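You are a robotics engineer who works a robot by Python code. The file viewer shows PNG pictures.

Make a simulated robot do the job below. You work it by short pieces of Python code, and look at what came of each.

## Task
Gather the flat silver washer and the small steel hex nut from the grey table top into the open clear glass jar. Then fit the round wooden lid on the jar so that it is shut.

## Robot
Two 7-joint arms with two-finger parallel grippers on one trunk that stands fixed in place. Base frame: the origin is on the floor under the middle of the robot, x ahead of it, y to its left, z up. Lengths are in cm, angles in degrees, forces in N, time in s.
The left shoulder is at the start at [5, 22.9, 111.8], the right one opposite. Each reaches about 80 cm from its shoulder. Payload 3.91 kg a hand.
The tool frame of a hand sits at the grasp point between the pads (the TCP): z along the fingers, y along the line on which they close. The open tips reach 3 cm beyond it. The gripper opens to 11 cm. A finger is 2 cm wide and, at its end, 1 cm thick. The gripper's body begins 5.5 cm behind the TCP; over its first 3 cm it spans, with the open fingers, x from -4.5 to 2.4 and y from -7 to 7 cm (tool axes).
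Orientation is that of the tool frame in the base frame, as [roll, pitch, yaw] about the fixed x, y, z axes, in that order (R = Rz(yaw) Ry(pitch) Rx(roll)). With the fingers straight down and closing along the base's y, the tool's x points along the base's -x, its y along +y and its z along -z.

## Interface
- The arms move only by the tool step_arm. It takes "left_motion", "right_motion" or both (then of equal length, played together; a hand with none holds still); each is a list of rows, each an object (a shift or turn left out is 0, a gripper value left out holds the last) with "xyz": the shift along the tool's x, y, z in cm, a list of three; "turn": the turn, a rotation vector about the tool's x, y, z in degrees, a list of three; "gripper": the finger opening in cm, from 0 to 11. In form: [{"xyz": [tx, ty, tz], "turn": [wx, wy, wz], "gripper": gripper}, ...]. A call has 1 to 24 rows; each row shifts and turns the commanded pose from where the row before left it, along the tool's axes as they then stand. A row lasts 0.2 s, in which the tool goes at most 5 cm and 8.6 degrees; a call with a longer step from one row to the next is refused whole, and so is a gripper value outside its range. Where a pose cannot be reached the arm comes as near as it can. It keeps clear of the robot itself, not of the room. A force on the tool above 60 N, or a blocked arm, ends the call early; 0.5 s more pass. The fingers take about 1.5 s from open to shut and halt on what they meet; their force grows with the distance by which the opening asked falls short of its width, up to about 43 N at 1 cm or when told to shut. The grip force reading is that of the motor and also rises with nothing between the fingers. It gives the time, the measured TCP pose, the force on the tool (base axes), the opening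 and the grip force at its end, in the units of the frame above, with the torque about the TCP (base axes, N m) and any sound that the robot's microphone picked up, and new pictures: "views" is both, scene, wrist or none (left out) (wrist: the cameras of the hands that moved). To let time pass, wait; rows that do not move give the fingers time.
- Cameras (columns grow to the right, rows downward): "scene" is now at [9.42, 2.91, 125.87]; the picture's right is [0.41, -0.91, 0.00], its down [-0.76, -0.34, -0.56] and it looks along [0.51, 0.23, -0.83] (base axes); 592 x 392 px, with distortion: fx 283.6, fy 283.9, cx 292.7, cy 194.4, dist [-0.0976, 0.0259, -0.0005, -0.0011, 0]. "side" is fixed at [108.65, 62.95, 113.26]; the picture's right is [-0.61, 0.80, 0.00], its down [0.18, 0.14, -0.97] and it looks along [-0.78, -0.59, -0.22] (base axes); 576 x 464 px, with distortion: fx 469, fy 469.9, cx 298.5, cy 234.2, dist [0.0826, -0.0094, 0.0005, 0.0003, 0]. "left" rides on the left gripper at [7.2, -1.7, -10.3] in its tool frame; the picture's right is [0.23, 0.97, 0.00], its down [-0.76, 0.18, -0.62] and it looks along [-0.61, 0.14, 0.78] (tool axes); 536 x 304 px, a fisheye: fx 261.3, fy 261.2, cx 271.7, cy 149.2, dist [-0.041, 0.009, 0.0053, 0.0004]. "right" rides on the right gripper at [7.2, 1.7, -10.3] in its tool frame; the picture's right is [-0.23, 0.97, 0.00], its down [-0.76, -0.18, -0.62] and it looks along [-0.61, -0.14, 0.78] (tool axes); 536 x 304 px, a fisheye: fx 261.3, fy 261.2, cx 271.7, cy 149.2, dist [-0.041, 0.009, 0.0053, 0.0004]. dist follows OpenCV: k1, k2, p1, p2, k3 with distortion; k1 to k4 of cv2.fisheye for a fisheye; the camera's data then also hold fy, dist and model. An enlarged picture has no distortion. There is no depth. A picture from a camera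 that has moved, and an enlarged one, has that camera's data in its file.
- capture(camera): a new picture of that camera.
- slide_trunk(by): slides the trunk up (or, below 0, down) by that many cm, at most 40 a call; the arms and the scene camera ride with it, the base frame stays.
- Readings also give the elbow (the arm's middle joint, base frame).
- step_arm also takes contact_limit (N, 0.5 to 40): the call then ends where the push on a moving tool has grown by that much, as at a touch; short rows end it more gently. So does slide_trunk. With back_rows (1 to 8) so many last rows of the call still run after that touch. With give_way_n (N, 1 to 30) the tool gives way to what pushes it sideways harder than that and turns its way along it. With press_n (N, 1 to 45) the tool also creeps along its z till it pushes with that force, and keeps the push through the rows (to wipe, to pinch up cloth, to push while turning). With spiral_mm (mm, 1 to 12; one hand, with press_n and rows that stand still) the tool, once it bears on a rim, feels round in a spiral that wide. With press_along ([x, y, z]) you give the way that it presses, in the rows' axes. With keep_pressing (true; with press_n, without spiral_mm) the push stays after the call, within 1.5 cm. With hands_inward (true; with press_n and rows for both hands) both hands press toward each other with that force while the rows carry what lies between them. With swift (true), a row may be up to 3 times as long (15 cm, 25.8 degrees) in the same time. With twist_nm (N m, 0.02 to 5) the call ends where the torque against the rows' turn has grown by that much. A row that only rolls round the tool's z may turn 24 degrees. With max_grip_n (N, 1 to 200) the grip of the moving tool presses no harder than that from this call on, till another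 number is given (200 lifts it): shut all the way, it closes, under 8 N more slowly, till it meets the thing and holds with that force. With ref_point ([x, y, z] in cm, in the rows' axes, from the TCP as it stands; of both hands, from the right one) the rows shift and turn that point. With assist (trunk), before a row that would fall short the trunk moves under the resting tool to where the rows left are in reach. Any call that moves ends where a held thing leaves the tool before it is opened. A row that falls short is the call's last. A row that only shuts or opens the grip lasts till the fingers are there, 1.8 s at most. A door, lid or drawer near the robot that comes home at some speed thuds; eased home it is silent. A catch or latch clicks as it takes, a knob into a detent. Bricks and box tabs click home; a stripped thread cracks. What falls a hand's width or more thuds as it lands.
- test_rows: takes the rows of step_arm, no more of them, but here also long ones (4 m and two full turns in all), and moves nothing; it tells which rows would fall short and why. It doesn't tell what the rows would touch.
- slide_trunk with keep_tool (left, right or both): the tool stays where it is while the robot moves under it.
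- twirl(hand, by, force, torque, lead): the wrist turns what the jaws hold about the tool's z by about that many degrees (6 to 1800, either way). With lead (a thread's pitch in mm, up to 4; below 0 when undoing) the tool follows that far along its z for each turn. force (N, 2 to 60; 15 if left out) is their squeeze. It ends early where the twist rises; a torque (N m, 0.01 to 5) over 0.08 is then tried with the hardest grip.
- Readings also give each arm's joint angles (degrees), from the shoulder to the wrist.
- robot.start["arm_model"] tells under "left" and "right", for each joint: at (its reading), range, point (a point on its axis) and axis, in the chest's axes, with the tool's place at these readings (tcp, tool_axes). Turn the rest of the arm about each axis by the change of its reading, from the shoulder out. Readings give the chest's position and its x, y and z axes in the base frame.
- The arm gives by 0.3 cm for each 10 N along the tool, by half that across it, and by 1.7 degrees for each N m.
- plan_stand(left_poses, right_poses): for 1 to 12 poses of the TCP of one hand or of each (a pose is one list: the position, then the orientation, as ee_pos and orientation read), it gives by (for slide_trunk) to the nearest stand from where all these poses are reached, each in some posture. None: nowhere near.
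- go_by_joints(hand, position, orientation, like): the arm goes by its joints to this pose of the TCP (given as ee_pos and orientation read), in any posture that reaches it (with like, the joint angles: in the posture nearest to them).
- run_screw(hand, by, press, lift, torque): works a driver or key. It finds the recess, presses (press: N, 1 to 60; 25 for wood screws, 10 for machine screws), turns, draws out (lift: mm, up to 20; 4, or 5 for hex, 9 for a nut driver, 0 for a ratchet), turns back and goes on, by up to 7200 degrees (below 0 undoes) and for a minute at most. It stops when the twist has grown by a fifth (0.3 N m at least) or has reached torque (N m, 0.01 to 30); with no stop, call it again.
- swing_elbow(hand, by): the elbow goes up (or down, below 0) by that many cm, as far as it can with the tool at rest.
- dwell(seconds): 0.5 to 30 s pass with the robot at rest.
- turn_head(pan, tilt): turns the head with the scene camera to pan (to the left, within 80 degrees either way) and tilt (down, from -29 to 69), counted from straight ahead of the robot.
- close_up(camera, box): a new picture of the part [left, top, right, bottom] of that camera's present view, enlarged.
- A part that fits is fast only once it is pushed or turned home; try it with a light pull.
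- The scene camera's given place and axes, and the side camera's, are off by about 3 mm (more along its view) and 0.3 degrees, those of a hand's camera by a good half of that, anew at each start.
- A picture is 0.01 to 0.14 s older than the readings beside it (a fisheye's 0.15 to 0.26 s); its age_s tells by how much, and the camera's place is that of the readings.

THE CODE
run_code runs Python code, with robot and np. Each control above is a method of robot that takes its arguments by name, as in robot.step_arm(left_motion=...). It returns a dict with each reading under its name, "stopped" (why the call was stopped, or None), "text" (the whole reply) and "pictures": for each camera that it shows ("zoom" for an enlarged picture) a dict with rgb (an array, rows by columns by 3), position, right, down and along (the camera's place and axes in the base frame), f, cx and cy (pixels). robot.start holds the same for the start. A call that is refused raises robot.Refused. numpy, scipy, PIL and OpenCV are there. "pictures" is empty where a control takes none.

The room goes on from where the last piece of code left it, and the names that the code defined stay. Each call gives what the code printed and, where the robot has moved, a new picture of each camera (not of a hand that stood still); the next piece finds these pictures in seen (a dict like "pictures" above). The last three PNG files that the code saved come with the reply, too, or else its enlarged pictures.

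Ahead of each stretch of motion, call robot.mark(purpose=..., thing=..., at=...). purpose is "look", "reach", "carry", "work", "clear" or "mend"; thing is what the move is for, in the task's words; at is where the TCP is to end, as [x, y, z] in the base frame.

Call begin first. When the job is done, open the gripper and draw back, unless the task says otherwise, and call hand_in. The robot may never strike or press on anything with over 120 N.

Request:
begin()

```text
The code runs in /workdir/runs/start0.
t: 0.0
left_ee_pos: [43.96, 37.33, 112.63]
left_orientation: [-180.0, 0.0, 180.0]
left_ft_force: [0.2, -0.2, -0.2]
left_ft_torque: [0.01, 0.01, -0.01]
left_finger_gap: 10.98
left_gripper_force: 0.0
left_joint angles: [-25.1, 129.7, 32.9, 89.7, 125.4, -91.4, 20.1]
left_elbow: [15.23, 46.38, 129.78]
right_ee_pos: [34.73, -5.21, 119.3]
right_orientation: [-179.9, 0.1, 179.9]
right_ft_force: [-0.2, -0.2, 0.2]
right_ft_torque: [0.0, 0.03, 0.0]
right_finger_gap: 10.99
right_gripper_force: 0.0
right_joint angles: [114.3, 20.2, -68.2, 96.4, -61.3, 115.2, -92.7]
right_elbow: [31.73, -31.83, 124.74]
trunk travel left (down, up): [-33.8, 16.5]
chest position: [-0.01, -0.07, 111.72]
chest axes: [[1.0, 0.0, 0.0], [0.0, 1.0, 0.0], [0.0, 0.0, 1.0]]
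head pan, tilt: [24.2, 55.9]
at 0 s; pictures: scene, right, left, side
```

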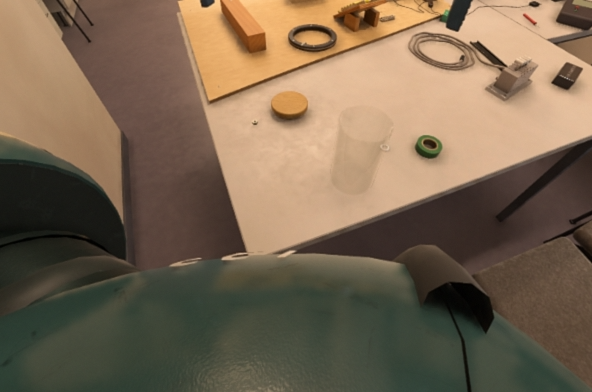

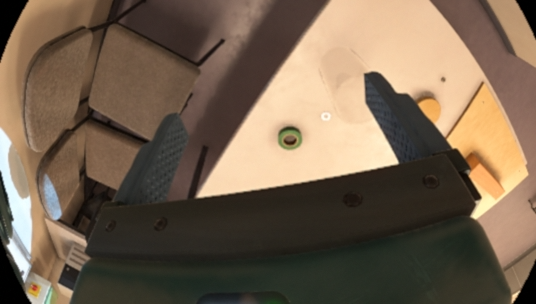

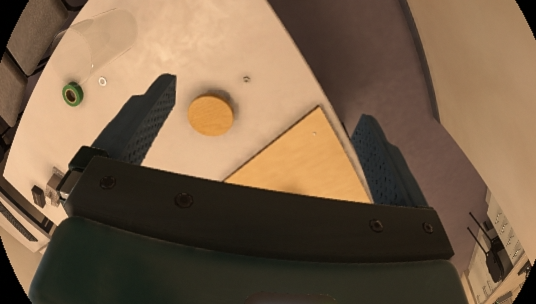

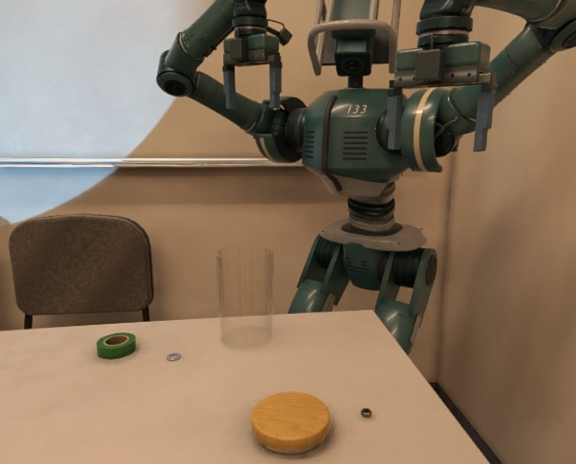

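```python
from PIL import Image
import cv2, os
print(robot.start.keys())
P=robot.start['pictures']
for k,v in P.items():
    print(k,{a:(b if a!='rgb' else b.shape) for a,b in v.items()})
print(robot.start['arm_model'])
Z={}
def zoom(cam,box,name):
    r=robot.close_up(camera=cam,box=box)
    z=r['pictures']['zoom']; Z[name]=z
    Image.fromarray(z['rgb']).save(name+'.png')
    print(name,{a:(b if a!='rgb' else b.shape) for a,b in z.items()})
    return z
zoom('side',[190,230,310,360],'s_jar')
zoom('side',[235,375,395,464],'s_lid')
zoom('scene',[310,90,420,200],'c_jar')
```

```text
dict_keys(['stopped', 'text', 't', 'left_ee_pos', 'left_orientation', 'left_ft_force', 'left_ft_torque', 'left_finger_gap', 'left_gripper_force', 'left_joint angles', 'left_elbow', 'right_ee_pos', 'right_orientation', 'right_ft_force', 'right_ft_torque', 'right_finger_gap', 'right_gripper_force', 'right_joint angles', 'right_elbow', 'trunk travel left (down, up)', 'chest position', 'chest axes', 'head pan, tilt', 'pictures', 'arm_model'])
scene {'position': array([  9.42,   2.91, 125.87]), 'right': array([ 0.4094, -0.9123,  0.    ]), 'down': array([-0.7556, -0.3391, -0.5604]), 'along': array([ 0.5112,  0.2294, -0.8283]), 'f': 283.6, 'cx': 292.7, 'cy': 194.4, 'fy': 283.9, 'dist': array([-0.0976,  0.0259, -0.0005, -0.0011,  0.    ]), 'model': 'radial', 'age_s': 0.043, 'rgb': (392, 592, 3)}
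right {'position': array([ 27.55,  -3.44, 129.55]), 'right': array([2.290e-01, 9.734e-01, 9.000e-04]), 'down': array([ 0.7607, -0.1796,  0.6238]), 'along': array([ 0.6074, -0.1422, -0.7816]), 'f': 261.3, 'cx': 271.7, 'cy': 149.2, 'fy': 261.2, 'dist': array([-0.041 ,  0.009 ,  0.0053,  0.0004]), 'model': 'fisheye', 'age_s': 0.224, 'rgb': (304, 536, 3)}
left {'position': array([ 36.61,  35.66, 123.09]), 'right': array([-2.270e-01,  9.739e-01,  5.000e-04]), 'down': array([0.7616, 0.1772, 0.6233]), 'along': array([ 0.6069,  0.1418, -0.782 ]), 'f': 261.3, 'cx': 271.7, 'cy': 149.2, 'fy': 261.2, 'dist': array([-0.041 ,  0.009 ,  0.0053,  0.0004]), 'model': 'fisheye', 'age_s': 0.204, 'rgb': (304, 536, 3)}
side {'position': array([108.65,  62.95, 113.26]), 'right': array([-0.606 ,  0.7954,  0.    ]), 'down': array([ 0.1778,  0.1355, -0.9747]), 'along': array([-0.7753, -0.5907, -0.2236]), 'f': 469.0, 'cx': 298.5, 'cy': 234.2, 'fy': 469.9, 'dist': array([ 0.0826, -0.0094,  0.0005,  0.0003,  0.    ]), 'model': 'radial', 'age_s': 0.028, 'rgb': (464, 576, 3)}
{'left': {'at': [-25.12, 129.74, 32.86, 89.73, 125.38, -91.37, 20.09], 'range': [[-66.0, 170.0], [-23.0, 147.0], [-147.0, 147.0], [2.0, 144.0], [-164.0, 164.0], [-115.0, 115.0], [-172.0, 172.0]], 'point': [[5.0, 16.46, 0.0], [5.0, 22.9, 0.0], [7.52, 30.05, 5.38], [15.29, 46.04, 17.99], [24.84, 44.29, 19.37], [43.99, 37.29, 19.86], [43.99, 37.29, 14.36]], 'axis': [[0.0, -1.0, 0.0], [0.9054, 0.0, -0.4245], [-0.2714, -0.769, -0.5788], [0.217, 0.537, -0.8152], [-0.9389, 0.3432, -0.0239], [-0.3433, -0.9392, 0.0002], [0.0001, 0.0001, 1.0]], 'slides': [False, False, False, False, False, False, False], 'tcp': [43.99, 37.29, 0.86], 'tool_axes': [[-1.0, -0.0002, 0.0001], [-0.0002, 1.0, -0.0001], [-0.0001, -0.0001, -1.0]]}, 'right': {'at':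 [114.33, 20.22, -68.25, 96.35, -61.29, 115.16, -92.73], 'range': [[-66.0, 170.0], [-23.0, 147.0], [-147.0, 147.0], [2.0, 144.0], [-164.0, 164.0], [-115.0, 115.0], [-172.0, 172.0]], 'point': [[5.0, -16.46, 0.0], [5.0, -22.9, 0.0], [12.95, -26.11, 3.6], [31.79, -31.87, 12.92], [33.94, -23.68, 17.87], [34.85, -5.23, 26.53], [34.85, -5.24, 21.03]], 'axis': [[0.0, -1.0, 0.0], [0.412, 0.0, -0.9112], [0.8551, -0.3455, 0.3866], [-0.4993, -0.3478, 0.7935], [0.0443, 0.9044, 0.4243], [-0.9988, 0.0495, -0.0014], [0.0013, -0.0011, -1.0]], 'slides': [False, False, False, False, False, False, False], 'tcp': [34.87, -5.25, 7.53], 'tool_axes': [[-1.0, 0.0019, -0.0013], [0.0019, 1.0, -0.0011], [0.0013, -0.0011, -1.0]]}}
s_jar {'position': array([108.65,  62.95, 113.26]), 'right': array([-0.606 ,  0.7954,  0.    ]), 'down': array([ 0.1778,  0.1355, -0.9747]), 'along': array([-0.7753, -0.5907, -0.2236]), 'f': 1675.5, 'cx': 460.3, 'cy': 14.9, 'age_s': 0.028, 'rgb': (461, 576, 3)}
s_lid {'position': array([108.65,  62.95, 113.26]), 'right': array([-0.606 ,  0.7954,  0.    ]), 'down': array([ 0.1778,  0.1355, -0.9747]), 'along': array([-0.7753, -0.5907, -0.2236]), 'f': 1705.9, 'cx': 228.9, 'cy': -387.0, 'age_s': 0.028, 'rgb': (461, 576, 3)}
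c_jar {'position': array([  9.42,   2.91, 125.87]), 'right': array([ 0.4094, -0.9123,  0.    ]), 'down': array([-0.7556, -0.3391, -0.5604]), 'along': array([ 0.5112,  0.2294, -0.8283]), 'f': 980.9, 'cx': 38.1, 'cy': 372.6, 'age_s': 0.043, 'rgb': (393, 592, 3)}
at 0 s; pictures: s_jar.png, s_lid.png, c_jar.png
```

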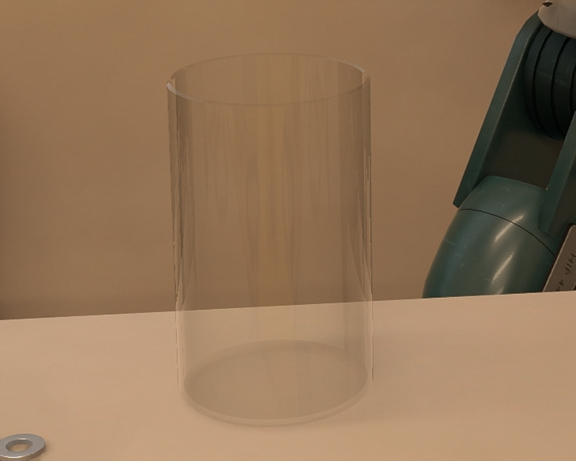

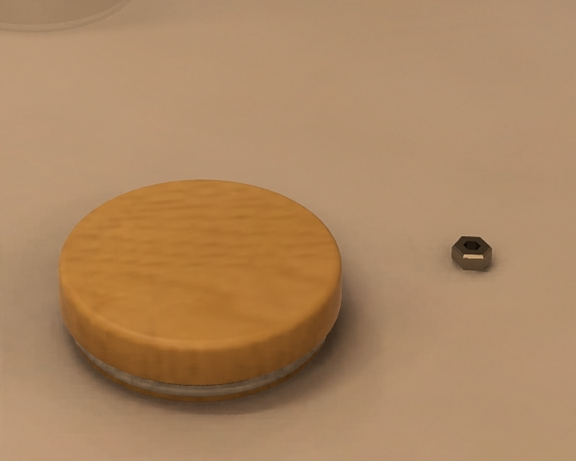

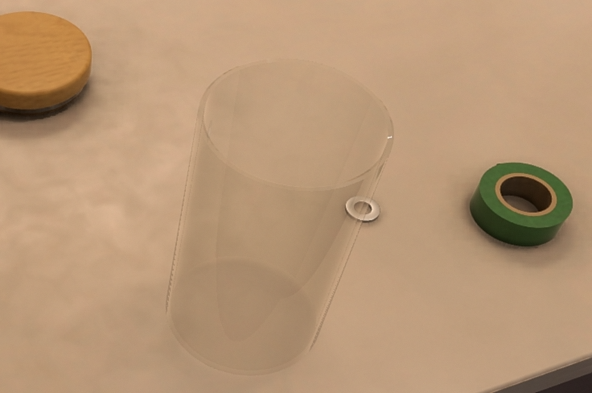

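```python
zoom('side',[130,320,226,397],'s_w')
zoom('scene',[336,114,434,180],'c_w')
zoom('scene',[228,80,326,146],'c_n')
```

```text
s_w {'position': array([108.65,  62.95, 113.26]), 'right': array([-0.606 ,  0.7954,  0.    ]), 'down': array([ 0.1778,  0.1355, -0.9747]), 'along': array([-0.7753, -0.5907, -0.2236]), 'f': 2841.3, 'cx': 1009.0, 'cy': -511.9, 'age_s': 0.028, 'rgb': (461, 576, 3)}
c_w {'position': array([  9.42,   2.91, 125.87]), 'right': array([ 0.4094, -0.9123,  0.    ]), 'down': array([-0.7556, -0.3391, -0.5604]), 'along': array([ 0.5112,  0.2294, -0.8283]), 'f': 1626.2, 'cx': -247.4, 'cy': 475.2, 'age_s': 0.043, 'rgb': (393, 592, 3)}
c_n {'position': array([  9.42,   2.91, 125.87]), 'right': array([ 0.4094, -0.9123,  0.    ]), 'down': array([-0.7556, -0.3391, -0.5604]), 'along': array([ 0.5112,  0.2294, -0.8283]), 'f': 1634.8, 'cx': 388.0, 'cy': 671.9, 'age_s': 0.043, 'rgb': (393, 592, 3)}
at 0 s; pictures: s_w.png, c_w.png, c_n.png
```

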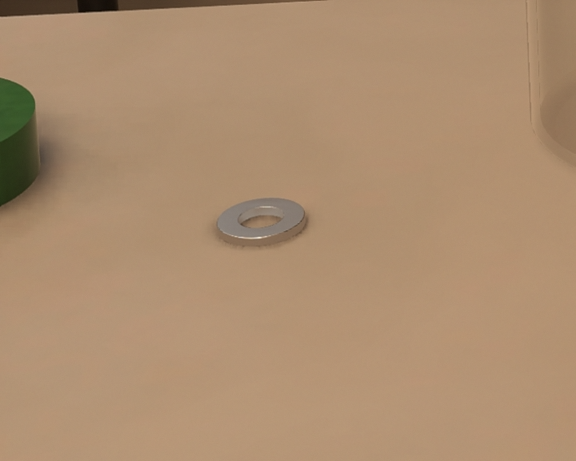

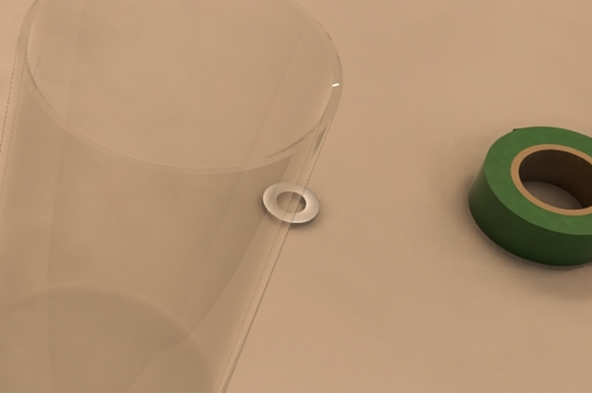

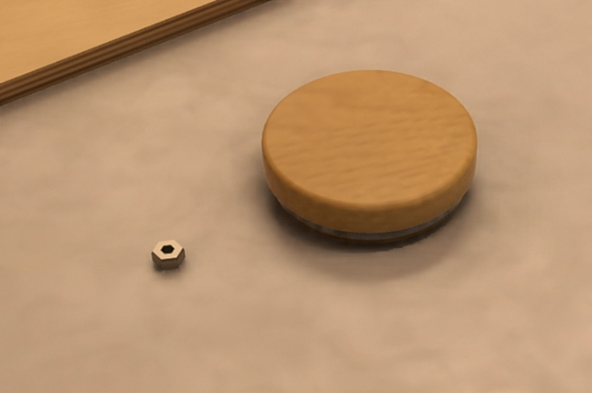

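```python
zoom('left',[170,65,290,140],'l_n')
zoom('left',[30,0,170,110],'l_w')
zoom('right',[260,40,400,150],'r_w')
```

```text
l_n {'position': array([ 36.61,  35.66, 123.09]), 'right': array([-2.270e-01,  9.739e-01,  5.000e-04]), 'down': array([0.7616, 0.1772, 0.6233]), 'along': array([ 0.6069,  0.1418, -0.782 ]), 'f': 1063.6, 'cx': 458.2, 'cy': 476.3, 'age_s': 0.204, 'rgb': (536, 536, 3)}
l_w {'position': array([ 36.61,  35.66, 123.09]), 'right': array([-2.270e-01,  9.739e-01,  5.000e-04]), 'down': array([0.7616, 0.1772, 0.6233]), 'along': array([ 0.6069,  0.1418, -0.782 ]), 'f': 405.1, 'cx': 704.6, 'cy': 518.0, 'age_s': 0.204, 'rgb': (536, 536, 3)}
r_w {'position': array([ 27.55,  -3.44, 129.55]), 'right': array([2.290e-01, 9.734e-01, 9.000e-04]), 'down': array([ 0.7607, -0.1796,  0.6238]), 'along': array([ 0.6074, -0.1422, -0.7816]), 'f': 847.3, 'cx': 40.5, 'cy': 477.2, 'age_s': 0.224, 'rgb': (536, 536, 3)}
at 0 s; pictures: l_n.png, l_w.png, r_w.png
```

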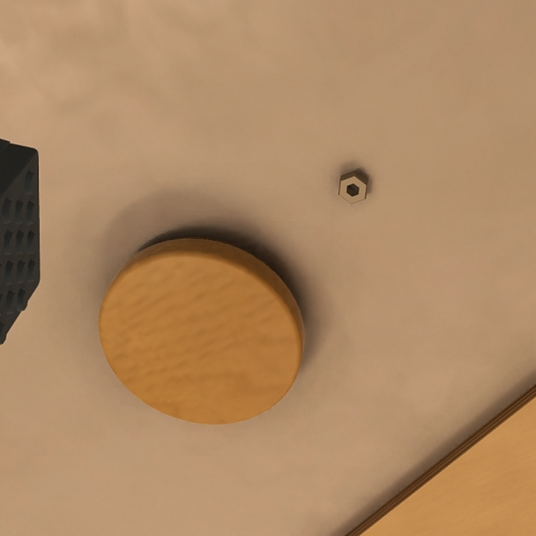

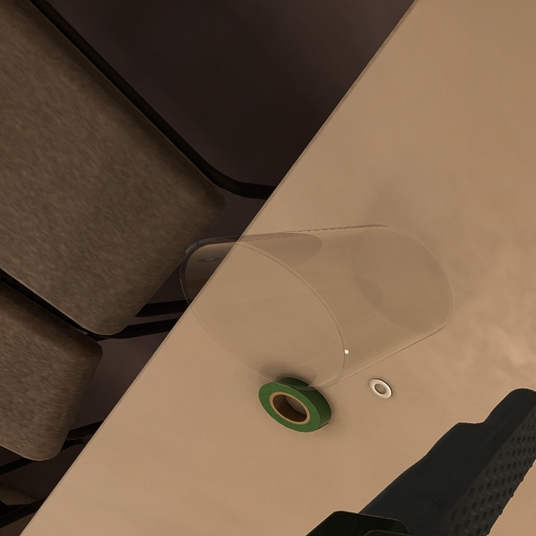

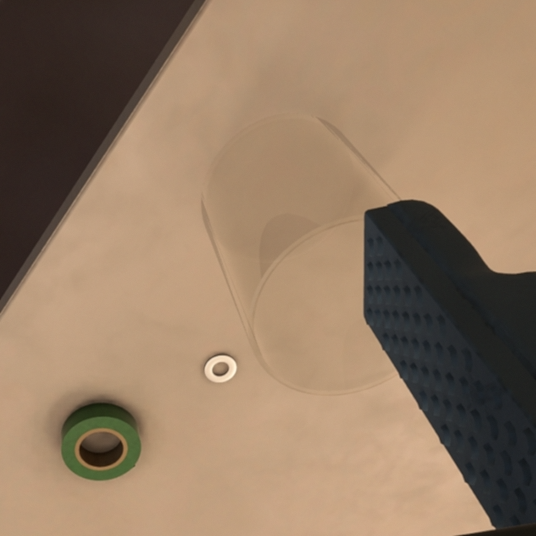

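```python
from scipy.optimize import least_squares
from scipy.spatial.transform import Rotation as Ro
np.set_printoptions(precision=2,suppress=True)
def ray(c,u,v):
    d=c['along']+c['right']*(u-c['cx'])/c['f']+c['down']*(v-c['cy'])/c.get('fy',c['f'])
    return np.array(c['position']),d/np.linalg.norm(d)
def proj(c,X):
    X=np.atleast_2d(X)-c['position']
    z=X@c['along']
    return np.c_[c['cx']+c['f']*(X@c['right'])/z,c['cy']+c.get('fy',c['f'])*(X@c['down'])/z]
def tri(obs):
    A=np.zeros((3,3));b=np.zeros(3);rs=[]
    for n,u,v in obs:
        o,d=ray(Z[n],u,v);M=np.eye(3)-np.outer(d,d);A+=M;b+=M@o;rs.append((o,M))
    X=np.linalg.solve(A,b)
    return X,[M@(o-X) for o,M in rs]
def onz(n,u,v,z):
    o,d=ray(Z[n],u,v);return o+d*(z-o[2])/d[2]
print('washer',tri([('s_w',261,218),('c_w',291,202),('l_w',380.5,388),('r_w',220.5,368.5)]))
print('nut',tri([('s_lid',472,245.5),('c_n',168,249.5),('l_n',352.5,190)]))
print('lid',tri([('s_lid',201,260),('c_n',370,138),('l_n',199,336)]))
print('tape',tri([('c_jar',526,194),('l_w',289,408),('r_w',100,449)]))
def circ(c,r,n=200):
    t=np.linspace(0,2*np.pi,n);return np.c_[c[0]+r*np.cos(t),c[1]+r*np.sin(t),np.full(n,c[2])]
def cres(n,pts,c,r):
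    q=proj(Z[n],circ(c,r,1500));pts=np.array(pts,float)
    out=[]
    for p in pts:
        d=np.linalg.norm(q-p,axis=1);i=min(d.argmin(),len(q)-2);t=q[i+1]-q[i];t/=np.linalg.norm(t)
        out.append((p-q[i])@np.array([-t[1],t[0]]))
    return np.array(out)*np.linalg.norm(np.array(c)-Z[n]['position'])/Z[n]['f']
def fitc(obs,x0):
    s=least_squares(lambda x:np.concatenate([cres(n,p,x[:3],x[3]) for n,p in obs.items()]),x0,diff_step=1e-4)
    return s.x,s.fun
rim={'s_jar':[(167,85),(371,76),(270,53),(265,106)],'c_jar':[(199,112),(394,135),(285,58),(315,190)],'r_w':[(250,320),(330,394),(355,216)],'l_w':[(181,270),(348,352),(215,237)]}
print(fitc(rim,[42,6,94,4.5]))
bot={'s_jar':[(178,388),(374,378),(275,426)],'c_jar':[(167,308),(250,375),(313,345)],'r_w':[(202,200),(290,113)],'l_w':[(454,305),(385,226)]}
print(fitc(bot,[42,6,78,4.5]))
```

```text
washer (array([62.95,  1.89, 75.25]), [array([ 0.11, -0.14,  0.1 ]), array([-0.09, -0.06, -0.09]), array([0.12, 0.01, 0.06]), array([-0.15,  0.2 , -0.07])])
nut (array([57.6 , 35.47, 75.59]), [array([-0.08,  0.04,  0.08]), array([-0.11, -0.1 , -0.17]), array([0.19, 0.06, 0.09])])
lid (array([66.31, 29.37, 77.23]), [array([-0.04,  0.04,  0.01]), array([-0.03, -0.03, -0.06]), array([ 0.07, -0.01,  0.05])])
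tape (array([66.96, -8.  , 76.98]), [array([-0.07, -0.06, -0.07]), array([ 0.2 , -0.04,  0.18]), array([-0.13,  0.1 , -0.11])])
(array([27.21, 11.24, 91.16, 23.33]), array([ 3.22, -1.93, -1.69,  1.35, -0.68,  1.65,  2.49, -1.9 ,  1.01,
        4.34, -4.24, -0.14,  1.66, -4.74]))
(array([26.26,  8.76, 73.42, 23.33]), array([ 3.01, -3.66,  1.41,  0.5 , -1.43,  1.8 ,  1.72, -3.58,  3.69,
       -4.3 ]))
at 0 s; pictures: none, as the robot has not moved
```

```python
c1=tri([('s_jar',269,80),('c_jar',296,124)])[0];c0=tri([('s_jar',276,382),('c_jar',243,316)])[0]
print(c1,c0)
def cres(n,pts,c,r):
    return np.array([np.linalg.norm(onz(n,u,v,c[2])[:2]-c[:2])-r for u,v in pts])*(0.5 if n.startswith('s_') else 1)
xr=fitc(rim,[*c1,5]);xb=fitc(bot,[*c0,5]);print(xr,xb)
def draw(n,cs,out,s=2):
    im=cv2.resize(Z[n]['rgb'],None,fx=s,fy=s,interpolation=cv2.INTER_CUBIC)
    for c,r in cs:
        for p in proj(Z[n],circ(c,r,60)):
            cv2.circle(im,(int(round((p[0]+.5)*s-.5)),int(round((p[1]+.5)*s-.5))),1,(0,0,255),-1)
    Image.fromarray(im).save(out)
lidt={'s_lid':[(60,265),(341,262),(200,180)],'c_n':[(262,145),(477,140),(372,70)],'l_n':[(99,325),(215,424),(290,388)]}
xl=fitc(lidt,[66.3,29.4,77.2,5]);print(xl)
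draw('s_jar',[(xr[0][:3],xr[0][3]),(xb[0][:3],xb[0][3])],'a.png')
draw('c_jar',[(xr[0][:3],xr[0][3]),(xb[0][:3],xb[0][3])],'b.png')
zoom('side',[243,385,339,462],'s_lid2')
```

```text
[50.27  6.62 91.39] [50.29  6.56 75.16]
(array([50.31,  6.87, 91.55,  4.9 ]), array([ 0.17, -0.04,  0.2 , -0.02, -0.02,  0.1 , -0.12,  0.17, -0.13,
       -0.02,  0.01, -0.09,  0.13, -0.18])) (array([50.52,  6.86, 75.28,  4.94]), array([ 0.11, -0.  , -0.11, -0.12,  0.13,  0.11, -0.19,  0.17,  0.1 ,
       -0.21]))
(array([66.46, 29.47, 77.21,  5.05]), array([-0.06, -0.  ,  0.19, -0.08, -0.05, -0.27, -0.03,  0.3 ,  0.08]))
s_lid2 {'position': array([108.65,  62.95, 113.26]), 'right': array([-0.61,  0.8 ,  0.  ]), 'down': array([ 0.18,  0.14, -0.97]), 'along': array([-0.78, -0.59, -0.22]), 'f': 2838.8, 'cx': 332.9, 'cy': -896.3, 'age_s': 0.028, 'rgb': (461, 576, 3)}
at 0 s; pictures: a.png, b.png, s_lid2.png
```

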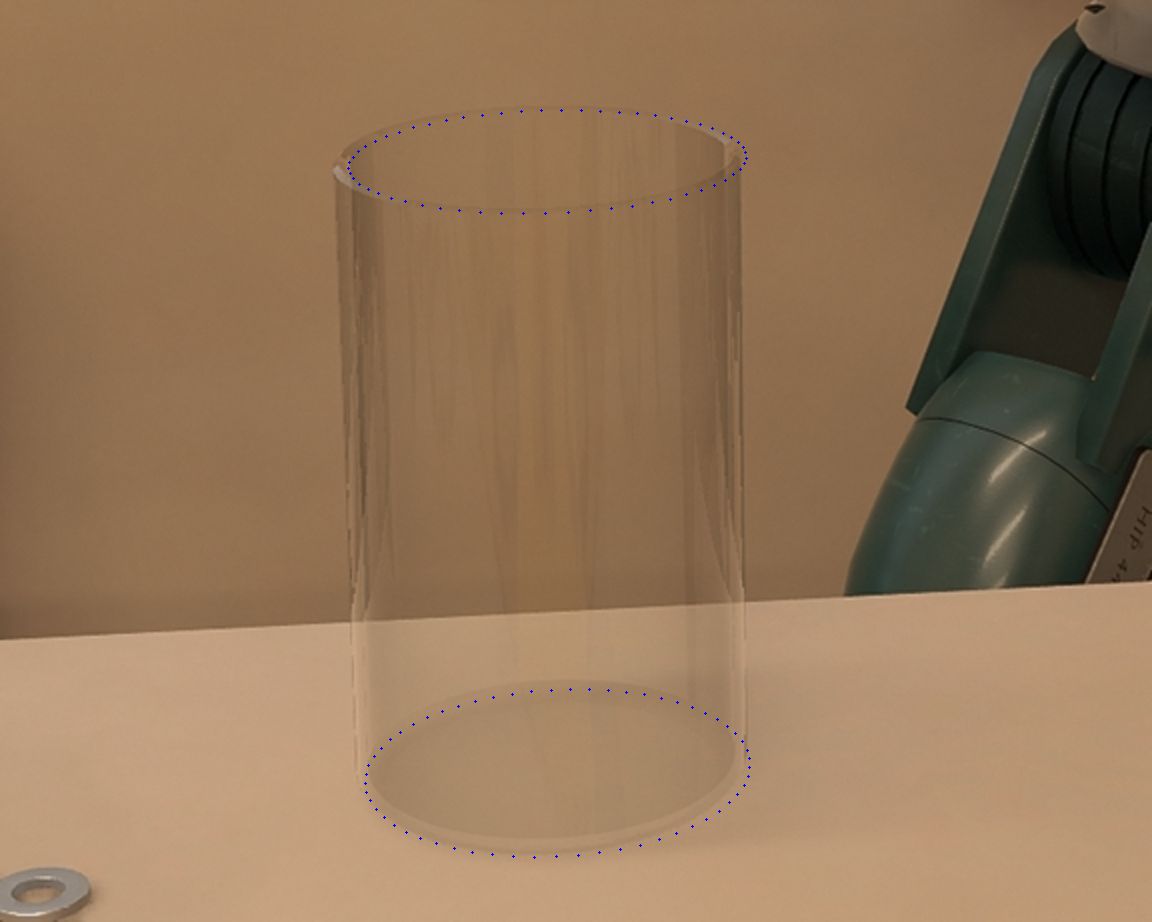

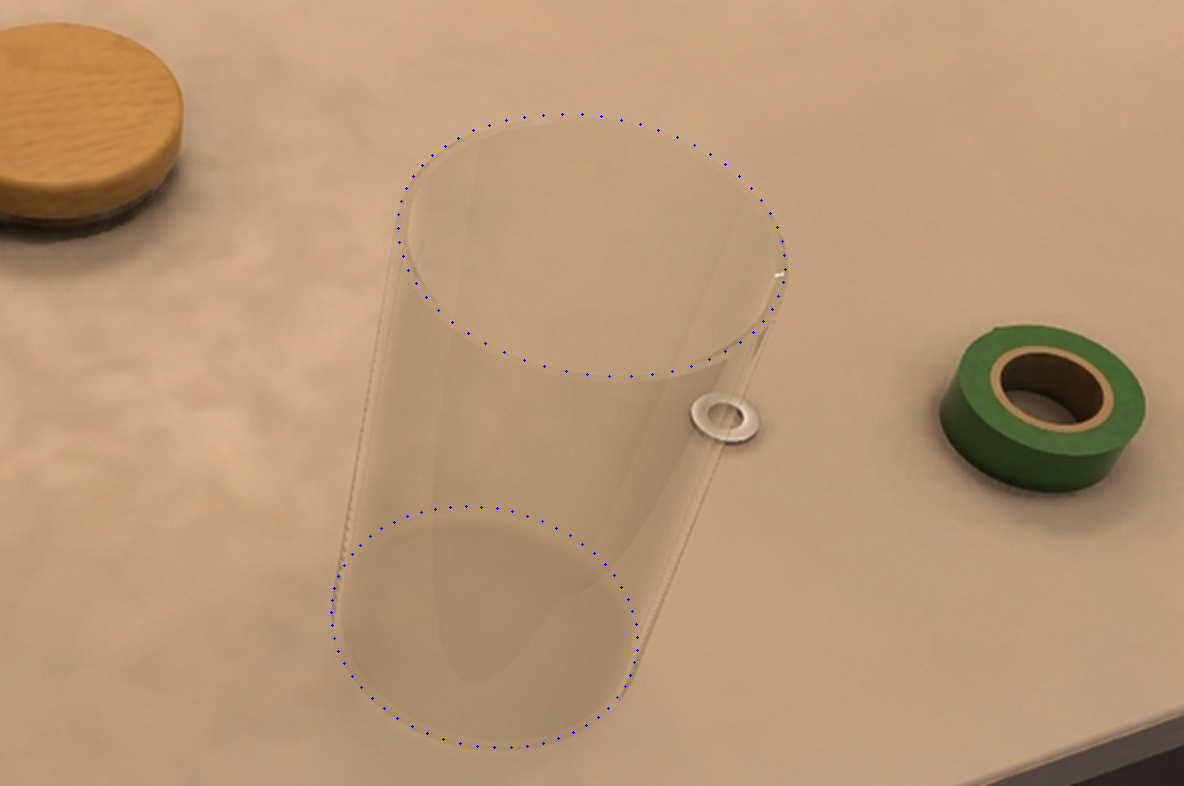

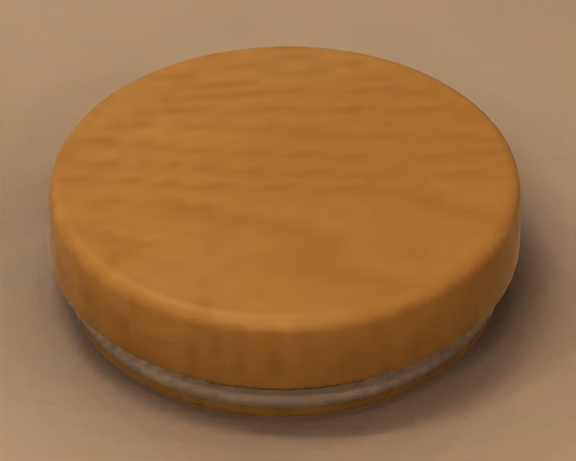

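```python
zoom('side',[190,0,320,120],'s_rg')
zoom('side',[360,0,520,160],'s_lg')
zoom('scene',[150,0,592,260],'c_all')
for n,h in (('s_rg','right'),('s_lg','left')):
    p=np.array(robot.start[h+'_ee_pos'])
    print(n,proj(Z[n],np.array([p+[0,5.5,-3],p+[0,-5.5,-3],p,p+[0,0,5.5],p+[4.5,7,5.5],p+[4.5,-7,5.5],p+[-2.4,7,5.5],p+[0,0,13.5],P[h]['position']])))
```

```text
s_rg {'position': array([108.65,  62.95, 113.26]), 'right': array([-0.61,  0.8 ,  0.  ]), 'down': array([ 0.18,  0.14, -0.97]), 'along': array([-0.78, -0.59, -0.22]), 'f': 1856.0, 'cx': 458.5, 'cy': 908.1, 'age_s': 0.028, 'rgb': (461, 576, 3)}
s_lg {'position': array([108.65,  62.95, 113.26]), 'right': array([-0.61,  0.8 ,  0.  ]), 'down': array([ 0.18,  0.14, -0.97]), 'along': array([-0.78, -0.59, -0.22]), 'f': 1381.0, 'cx': -120.7, 'cy': 674.9, 'age_s': 0.028, 'rgb': (461, 576, 3)}
c_all {'position': array([  9.42,   2.91, 125.87]), 'right': array([ 0.41, -0.91,  0.  ]), 'down': array([-0.76, -0.34, -0.56]), 'along': array([ 0.51,  0.23, -0.83]), 'f': 348.0, 'cx': 185.9, 'cy': 271.7, 'age_s': 0.043, 'rgb': (393, 592, 3)}
s_rg [[358.52 420.6 ]
 [202.85 424.61]
 [276.82 362.89]
 [274.47 251.08]
 [318.76 230.9 ]
 [114.74 252.64]
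 [410.52 245.41]
 [270.94  83.2 ]
 [389.5  167.34]]
s_lg [[389.04 440.01]
 [167.04 432.34]
 [276.62 371.82]
 [284.23 250.69]
 [408.14 236.21]
 [103.54 251.76]
 [455.7  246.75]
 [295.83  65.99]
 [313.74 158.56]]
at 0 s; pictures: s_rg.png, s_lg.png, c_all.png
```

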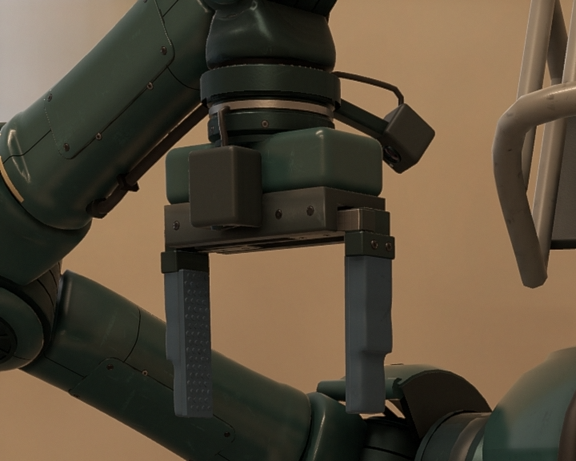

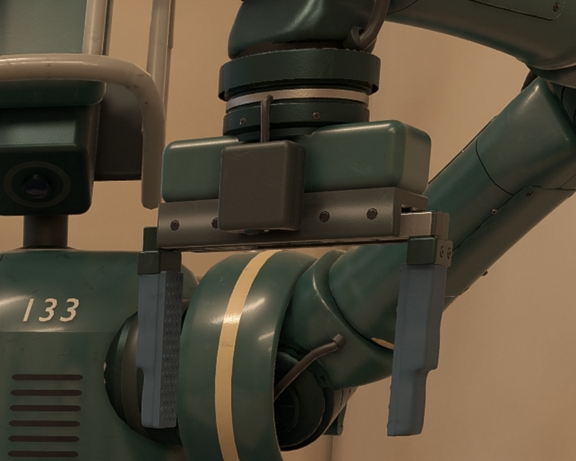

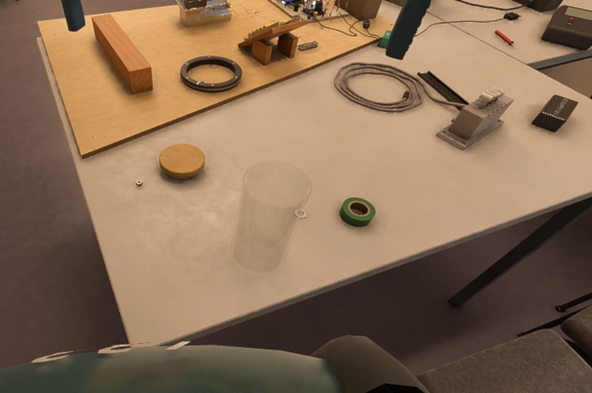

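```python
S=dict(robot.start)
def RR(o): return Ro.from_euler('xyz',o,degrees=True)
def pose(h='left'): return np.array(S[h+'_ee_pos'],float),RR(S[h+'_orientation'])
def rows_from(poses,p0,R0):
    rows=[]
    for p,R,g in poses:
        r={'xyz':[float(a) for a in R0.inv().apply(p-p0)],'turn':[float(a) for a in (R0.inv()*R).as_rotvec(degrees=True)]}
        if g is not None:r['gripper']=float(g)
        rows.append(r);p0,R0=p,R
    return rows
W=np.array([62.95,1.9,75.0]);N=np.array([57.6,35.47,75.0]);L=np.array([66.35,29.4,77.4]);J=np.array([50.3,6.7,91.5])
def box(x,y,z,n=9):
    return np.array(np.meshgrid(np.linspace(*x,n),np.linspace(*y,n),np.linspace(*z,n))).reshape(3,-1).T
def parts(g):
    t=np.linspace(0,6.28,24)
    cam=Ro.from_euler('z',-13.3,degrees=True).apply(box((4,11),(-2,2),(-14,-9.3)))
    return {'rail':box((-2.4,2.4),(-7,7),(-10.8,-5.5)),'motor':box((-4.5,-2),(-2,2),(-10,-5.5)),'cam':cam,
     'wrist':np.array([[4*np.cos(a),4*np.sin(a),z] for a in t for z in np.linspace(-20,-10,8)]),
     'fing':np.r_[box((-1,1),(g/2,g/2+1.8),(-5.5,0)),box((-1,1),(-g/2-1.8,-g/2),(-5.5,0)),box((-1,1),(g/2,g/2+1),(0,3)),box((-1,1),(-g/2-1,-g/2),(0,3))]}
def clear(p,R,g):
    o={}
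    for k,v in parts(g).items():
        X=p+R.apply(v);dr=np.maximum(np.linalg.norm(X[:,:2]-J[:2],axis=1)-5,0);dz=np.maximum(X[:,2]-J[2],0)
        o[k]=round(float(np.hypot(dr,dz).min()),1)
    return o
for psi in (186,190,194):
  for th in (6,8,10,12):
    R=RR([180,th,psi]);p=W-R.apply([0.45,0,3])+[0,0,0.08]
    wr=p+R.apply([0,0,-19])
    t=robot.test_rows(left_motion=rows_from([(p+[0,0,20],R,4),(p,R,4)],*pose()))
    print(psi,th,p,round(np.linalg.norm(wr-[5,22.83,111.72]),1),clear(p,R,4),t['text'][:400])
```

```text
186 6 [63.08  1.91 78.11] 61.7 {'rail': 3.7, 'motor': 8.8, 'cam': 1.4, 'wrist': 3.4, 'fing': 5.9} left hand would fall short: row 1, 2 (row 1: joint 1, 2 at its end (1 is at the shoulder); short by 20.8 cm and 4.0 degrees; the last pose is in reach with the trunk moved by -5.0 cm; with assist the robot looks for a place from which the rows are in reach)
186 8 [62.98  1.9  78.11] 61.1 {'rail': 3.3, 'motor': 8.3, 'cam': 1.3, 'wrist': 2.9, 'fing': 5.6} left hand would fall short: row 1, 2 (row 1: joint 1, 2 at its end (1 is at the shoulder); short by 20.4 cm and 4.0 degrees; another posture of the arm reaches the last pose; with assist the robot looks for a place from which the rows are in reach)
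186 10 [62.87  1.89 78.11] 60.5 {'rail': 2.8, 'motor': 7.9, 'cam': 1.2, 'wrist': 2.4, 'fing': 5.3} left hand would fall short: row 1, 2 (row 1: joint 1, 2 at its end (1 is at the shoulder); short by 20.0 cm and 5.0 degrees; another posture of the arm reaches the last pose; with assist the robot looks for a place from which the rows are in reach)
186 12 [62.77  1.88 78.11] 59.8 {'rail': 2.4, 'motor': 7.5, 'cam': 1.0, 'wrist': 1.9, 'fing': 5.0} left hand would fall short: row 1, 2 (row 1: joint 1, 2 at its end (1 is at the shoulder); short by 19.7 cm and 6.0 degrees; another posture of the arm reaches the last pose; with assist the robot looks for a place from which the rows are in reach)
190 6 [63.08  1.92 78.11] 61.8 {'rail': 3.2, 'motor': 8.6, 'cam': 2.1, 'wrist': 3.4, 'fing': 5.7} left hand would fall short: row 1, 2 (row 1: joint 1, 2 at its end (1 is at the shoulder); short by 20.8 cm and 5.0 degrees; the last pose is in reach with the trunk moved by -5.0 cm; with assist the robot looks for a place from which the rows are in reach)
190 8 [62.98  1.9  78.11] 61.2 {'rail': 2.8, 'motor': 8.2, 'cam': 2.0, 'wrist': 2.9, 'fing': 5.4} left hand would fall short: row 1, 2 (row 1: joint 1, 2 at its end (1 is at the shoulder); short by 20.4 cm and 6.0 degrees; another posture of the arm reaches the last pose; with assist the robot looks for a place from which the rows are in reach)
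190 10 [62.87  1.89 78.11] 60.6 {'rail': 2.3, 'motor': 7.8, 'cam': 1.9, 'wrist': 2.5, 'fing': 5.1} left hand would fall short: row 1, 2 (row 1: joint 1, 2 at its end (1 is at the shoulder); short by 20.1 cm and 6.0 degrees; another posture of the arm reaches the last pose; with assist the robot looks for a place from which the rows are in reach)
190 12 [62.77  1.87 78.11] 60.0 {'rail': 1.8, 'motor': 7.3, 'cam': 1.7, 'wrist': 2.0, 'fing': 4.8} left hand would fall short: row 1, 2 (row 1: joint 1, 2 at its end (1 is at the shoulder); short by 19.8 cm and 7.0 degrees; another posture of the arm reaches the last pose; with assist the robot looks for a place from which the rows are in reach)
194 6 [63.08  1.93 78.11] 61.9 {'rail': 2.8, 'motor': 8.5, 'cam': 2.8, 'wrist': 3.5, 'fing': 5.4} left hand would fall short: row 1, 2 (row 1: joint 1, 2 at its end (1 is at the shoulder); short by 20.9 cm and 8.0 degrees; the last pose is in reach with the trunk moved by -5.0 cm; with assist the robot looks for a place from which the rows are in reach)
194 8 [62.98  1.91 78.11] 61.3 {'rail': 2.3, 'motor': 8.0, 'cam': 2.6, 'wrist': 3.1, 'fing': 5.2} left hand would fall short: row 1, 2 (row 1: joint 1, 2 at its end (1 is at the shoulder); short by 20.4 cm and 7.0 degrees; the last pose is in reach with the trunk moved by -5.0 cm; with assist the robot looks for a place from which the rows are in reach)
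194 10 [62.87  1.88 78.11] 60.7 {'rail': 1.8, 'motor': 7.6, 'cam': 2.5, 'wrist': 2.6, 'fing': 4.9} left hand would fall short: row 1, 2 (row 1: joint 1, 2 at its end (1 is at the shoulder); short by 20.3 cm and 8.0 degrees; another posture of the arm reaches the last pose; with assist the robot looks for a place from which the rows are in reach)
194 12 [62.77  1.86 78.11] 60.1 {'rail': 1.4, 'motor': 7.2, 'cam': 2.4, 'wrist': 2.1, 'fing': 4.6} left hand would fall short: row 1, 2 (row 1: joint 1, 2 at its end (1 is at the shoulder); short by 19.9 cm and 8.0 degrees; another posture of the arm reaches the last pose; with assist the robot looks for a place from which the rows are in reach)
at 0 s; pictures: scene, side
```

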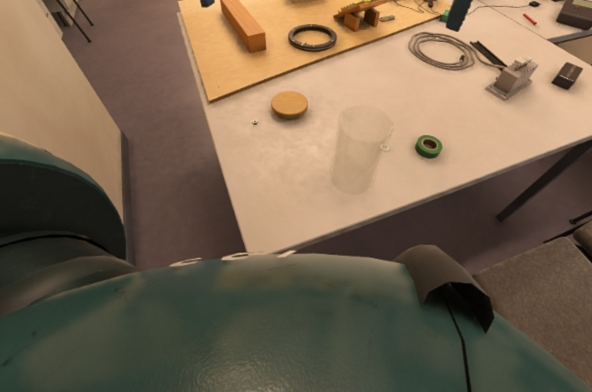

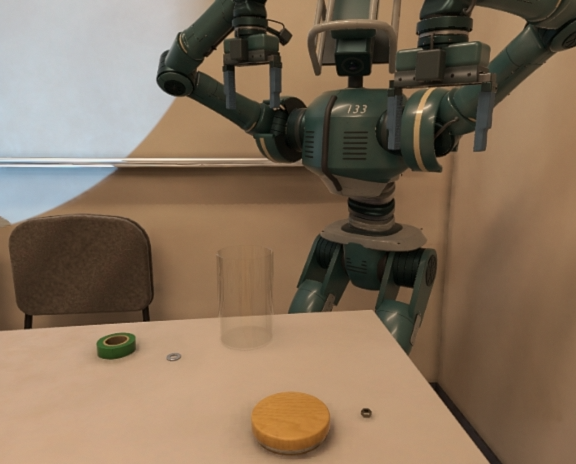

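```python
AM=robot.start['arm_model']
def fk(h,q,chest):
    m=AM[h];R=Ro.identity();t=np.zeros(3);pts=[]
    for i in range(7):
        p=np.array(m['point'][i]);a=np.array(m['axis'][i]);a=a/np.linalg.norm(a)
        pts.append(R.apply(p)+t+chest)
        Ri=Ro.from_rotvec(a*np.radians(q[i]-m['at'][i]))
        t=R.apply(p-Ri.apply(p))+t;R=R*Ri
    return R.apply(m['tcp'])+t+chest,R*Ro.from_matrix(np.array(m['tool_axes']).T),np.array(pts)
def ik(h,p,R,chest,q0,ez=None):
    rg=np.array(AM[h]['range'])
    def f(q):
        a,b,pts=fk(h,q,chest)
        return np.r_[a-p,(R.inv()*b).as_rotvec()*30,(q-q0)*0.0005,0 if ez is None else 0.05*(pts[3][2]-ez)]
    s=least_squares(f,q0,bounds=(rg[:,0],rg[:,1]));return s.x,np.linalg.norm(s.fun[:6])
def clearR(p,R,g):
    o={}
    for k,v in parts(g).items():
        X=p+R.apply(v*[1,-1,1]);dr=np.maximum(np.linalg.norm(X[:,:2]-J[:2],axis=1)-5,0);dz=np.maximum(X[:,2]-J[2],0)
        o[k]=round(float(np.hypot(dr,dz).min()),1)
    return o
dz=11
for psi in (248,254,260):
  for th in (11,13,15):
    R=RR([180,th,psi]);p=W-R.apply([0.55,0,3])+[0,0,0.1]
    wr=p+R.apply([0,0,-19])
    t=robot.test_rows(right_motion=rows_from([(p+[-4,-5,19+dz],R,4),(p+[0,0,6+dz],R,4),(p+[0,0,dz-0.3],R,4)],*pose('right')))
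    print(psi,th,p,round(np.linalg.norm(wr-[5,-22.97,111.72-dz]),1),clearR(p,R,4),t['text'][:300])
print(t.keys())
ch=np.array([0,-0.07,111.72-dz])
for nm,p,o in [('pre',[52,36,98],[180,0,180]),('nut',[57.6,35.5,78.1],[180,0,180]),('lid',[66.3,29.4,79],[180,6,185]),('lidup',[64,28,90],[180,6,185]),('jar',[50.3,6.7,87.5],[180,0,180]),('jarl',[50.3,6.7,98],[180,6,170])]:
    q,e=ik('left',np.array(p),RR(o),ch,np.array([120,25,-50,50,-40,80,0.]),ez=112)
    print(nm,q,round(e,2),fk('left',q,ch)[2][3])
    q,e=ik('left',np.array(p),RR(o),ch,np.array([120,25,-120,50,140,-80,0.]),ez=112)
    print(nm,q,round(e,2),fk('left',q,ch)[2][3])
```

```text
248 11 [62.94  1.87 78.15] 60.6 {'rail': 1.5, 'motor': 6.5, 'cam': 6.7, 'wrist': 4.6, 'fing': 4.7} right hand would fall short: row 1, 2, 3 (row 1: joint 7 at its end (1 is at the shoulder); short by 6.9 cm and 18.0 degrees; another posture of the arm reaches the last pose; with assist the robot looks for a place from which the rows are in reach)
248 13 [62.9   1.77 78.15] 60.1 {'rail': 1.5, 'motor': 6.5, 'cam': 6.9, 'wrist': 4.7, 'fing': 4.7} right hand would fall short: row 1, 2, 3 (row 1: joint 7 at its end (1 is at the shoulder); short by 6.8 cm and 17.0 degrees; another posture of the arm reaches the last pose; with assist the robot looks for a place from which the rows are in reach)
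248 15 [62.86  1.67 78.14] 59.7 {'rail': 1.5, 'motor': 6.5, 'cam': 7.1, 'wrist': 4.8, 'fing': 4.7} right hand would fall short: row 1, 2, 3 (row 1: joint 7 at its end (1 is at the shoulder); short by 6.7 cm and 17.0 degrees; another posture of the arm reaches the last pose; with assist the robot looks for a place from which the rows are in reach)
254 11 [62.94  1.87 78.15] 60.9 {'rail': 1.5, 'motor': 6.5, 'cam': 7.3, 'wrist': 4.9, 'fing': 4.7} right hand would fall short: row 1, 2, 3 (row 1: joint 7 at its end (1 is at the shoulder); short by 7.9 cm and 23.0 degrees; another posture of the arm reaches the last pose; with assist the robot looks for a place from which the rows are in reach)
254 13 [62.91  1.77 78.15] 60.5 {'rail': 1.5, 'motor': 6.5, 'cam': 7.6, 'wrist': 5.0, 'fing': 4.7} right hand would fall short: row 1, 2, 3 (row 1: joint 7 at its end (1 is at the shoulder); short by 7.9 cm and 23.0 degrees; another posture of the arm reaches the last pose; with assist the robot looks for a place from which the rows are in reach)
254 15 [62.88  1.66 78.14] 60.1 {'rail': 1.5, 'motor': 6.5, 'cam': 7.8, 'wrist': 5.1, 'fing': 4.7} right hand would fall short: row 1, 2, 3 (row 1: joint 7 at its end (1 is at the shoulder); short by 7.7 cm and 22.0 degrees; another posture of the arm reaches the last pose; with assist the robot looks for a place from which the rows are in reach)
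260 11 [62.94  1.87 78.15] 61.3 {'rail': 1.4, 'motor': 6.3, 'cam': 8.0, 'wrist': 5.0, 'fing': 4.6} right hand would fall short: row 1, 2, 3 (row 1: joint 7 at its end (1 is at the shoulder); short by 8.9 cm and 27.0 degrees; the last pose is in reach with the trunk moved by -5.0 cm; with assist the robot looks for a place from which the rows are in reach)
260 13 [62.93  1.76 78.15] 60.9 {'rail': 1.5, 'motor': 6.3, 'cam': 8.2, 'wrist': 5.2, 'fing': 4.6} right hand would fall short: row 1, 2, 3 (row 1: joint 7 at its end (1 is at the shoulder); short by 8.8 cm and 26.0 degrees; another posture of the arm reaches the last pose; with assist the robot looks for a place from which the rows are in reach)
260 15 [62.91  1.66 78.14] 60.5 {'rail': 1.6, 'motor': 6.3, 'cam': 8.4, 'wrist': 5.4, 'fing': 4.7} right hand would fall short: row 1, 2, 3 (row 1: joint 7 at its end (1 is at the shoulder); short by 8.8 cm and 26.0 degrees; another posture of the arm reaches the last pose; with assist the robot looks for a place from which the rows are in reach)
dict_keys(['stopped', 'text', 'right hand would fall short', 'pictures'])
pre [ 123.07   48.73 -113.5    72.88  -70.42   98.4  -158.85] 0.0 [ 23.73  44.91 111.97]
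pre [ 123.22   48.69 -113.78   72.89  109.74  -98.27   21.11] 0.0 [ 23.72  44.9  112.02]
nut [ 112.22   32.92 -147.     62.53  -49.01   63.69 -170.04] 0.01 [ 30.28  38.75 109.23]
nut [ 112.21   32.93 -147.     62.54  131.    -63.68    9.96] 0.01 [ 30.28  38.76 109.23]
lid [ 100.7    15.18 -147.     32.46  -37.81   67.97 -171.03] 0.04 [ 34.99  29.88 104.68]
lid [ 100.7    15.18 -147.     32.47  142.2   -67.95    8.98] 0.04 [ 34.99  29.88 104.68]
lidup [ 115.12   19.99 -139.93   45.39  -46.26   75.82 -163.55] 0.0 [ 32.43  32.2  111.89]
lidup [ 115.34   19.74 -140.78   45.4   134.58  -75.57   16.22] 0.0 [ 32.42  32.1  111.99]
jar [ 113.51   17.87 -113.9    82.73  -65.25   77.91 -122.54] 0.0 [ 32.89  30.59 111.97]
jar [ 113.6    17.84 -114.04   82.74  114.88  -77.81   57.42] 0.0 [ 32.88  30.57 112.01]
jarl [ 112.53   21.02  -93.04   81.33  -74.58   94.34 -129.32] 0.0 [ 32.43  32.07 111.99]
jarl [112.61  21.02 -93.16  81.34 105.51 -94.25  50.67] 0.0 [ 32.42  32.07 112.03]
at 0 s; pictures: scene, side
```

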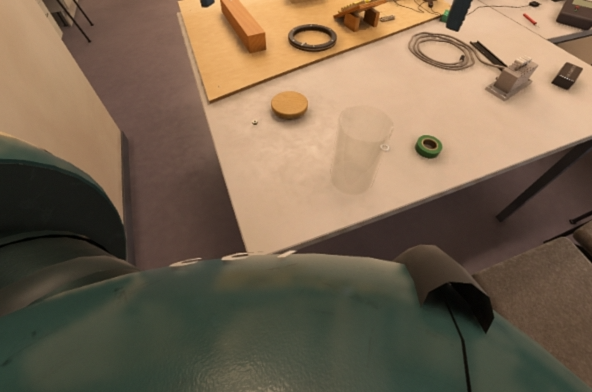

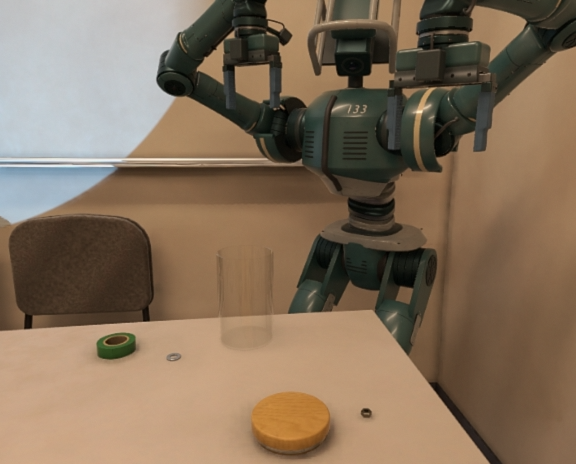

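```python
for psi in (-6,0,6,66):
  for th in ((-8,-9,-10) if psi<60 else (-11,-13)):
    R=RR([180,th,psi]);p=W-R.apply([-0.45,0,3])+[0,0,0.08]
    wr=p+R.apply([0,0,-19])
    t=robot.test_rows(right_motion=rows_from([(np.array([50,-4,104+dz]),RR([180,-5,90]),6),(p+[-1,-1,19+dz],R,4),(p+[0,0,6+dz],R,4),(p+[0,0,dz-0.3],R,4)],*pose('right')))
    print(psi,th,p,round(np.linalg.norm(wr-[5,-22.97,111.72-dz]),1),clearR(p,R,4),t['text'][:300])
```

```text
-6 -8 [62.98  1.9  78.11] 60.9 {'rail': 4.2, 'motor': 2.4, 'cam': 10.7, 'wrist': 2.7, 'fing': 6.4} right hand would fall short: row 2 (row 2: joint 2, 4 at its end (1 is at the shoulder); short by 0.4 cm and 2.0 degrees; another posture of the arm reaches the last pose; with assist the robot looks for a place from which the rows are in reach)
-6 -9 [62.93  1.9  78.11] 60.6 {'rail': 4.0, 'motor': 2.2, 'cam': 10.4, 'wrist': 2.4, 'fing': 6.2} every row is in reach
-6 -10 [62.87  1.91 78.11] 60.3 {'rail': 3.8, 'motor': 2.0, 'cam': 10.1, 'wrist': 2.2, 'fing': 6.1} every row is in reach
0 -8 [62.98  1.9  78.11] 60.8 {'rail': 3.8, 'motor': 2.4, 'cam': 10.6, 'wrist': 2.8, 'fing': 6.0} every row is in reach
0 -9 [62.93  1.9  78.11] 60.4 {'rail': 3.6, 'motor': 2.2, 'cam': 10.3, 'wrist': 2.5, 'fing': 5.8} every row is in reach
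0 -10 [62.87  1.9  78.11] 60.1 {'rail': 3.3, 'motor': 2.0, 'cam': 10.0, 'wrist': 2.2, 'fing': 5.7} every row is in reach
6 -8 [62.98  1.9  78.11] 60.7 {'rail': 3.3, 'motor': 2.5, 'cam': 10.4, 'wrist': 2.9, 'fing': 5.6} every row is in reach
6 -9 [62.93  1.9  78.11] 60.3 {'rail': 3.0, 'motor': 2.3, 'cam': 10.1, 'wrist': 2.7, 'fing': 5.5} every row is in reach
6 -10 [62.87  1.89 78.11] 60.0 {'rail': 2.8, 'motor': 2.1, 'cam': 9.8, 'wrist': 2.4, 'fing': 5.3} every row is in reach
66 -11 [62.9   1.78 78.11] 60.5 {'rail': 1.5, 'motor': 6.8, 'cam': 7.7, 'wrist': 4.6, 'fing': 4.7} every row is in reach
66 -13 [62.85  1.68 78.1 ] 60.0 {'rail': 1.5, 'motor': 6.8, 'cam': 7.6, 'wrist': 4.6, 'fing': 4.7} every row is in reach
at 0 s; pictures: scene, side
```

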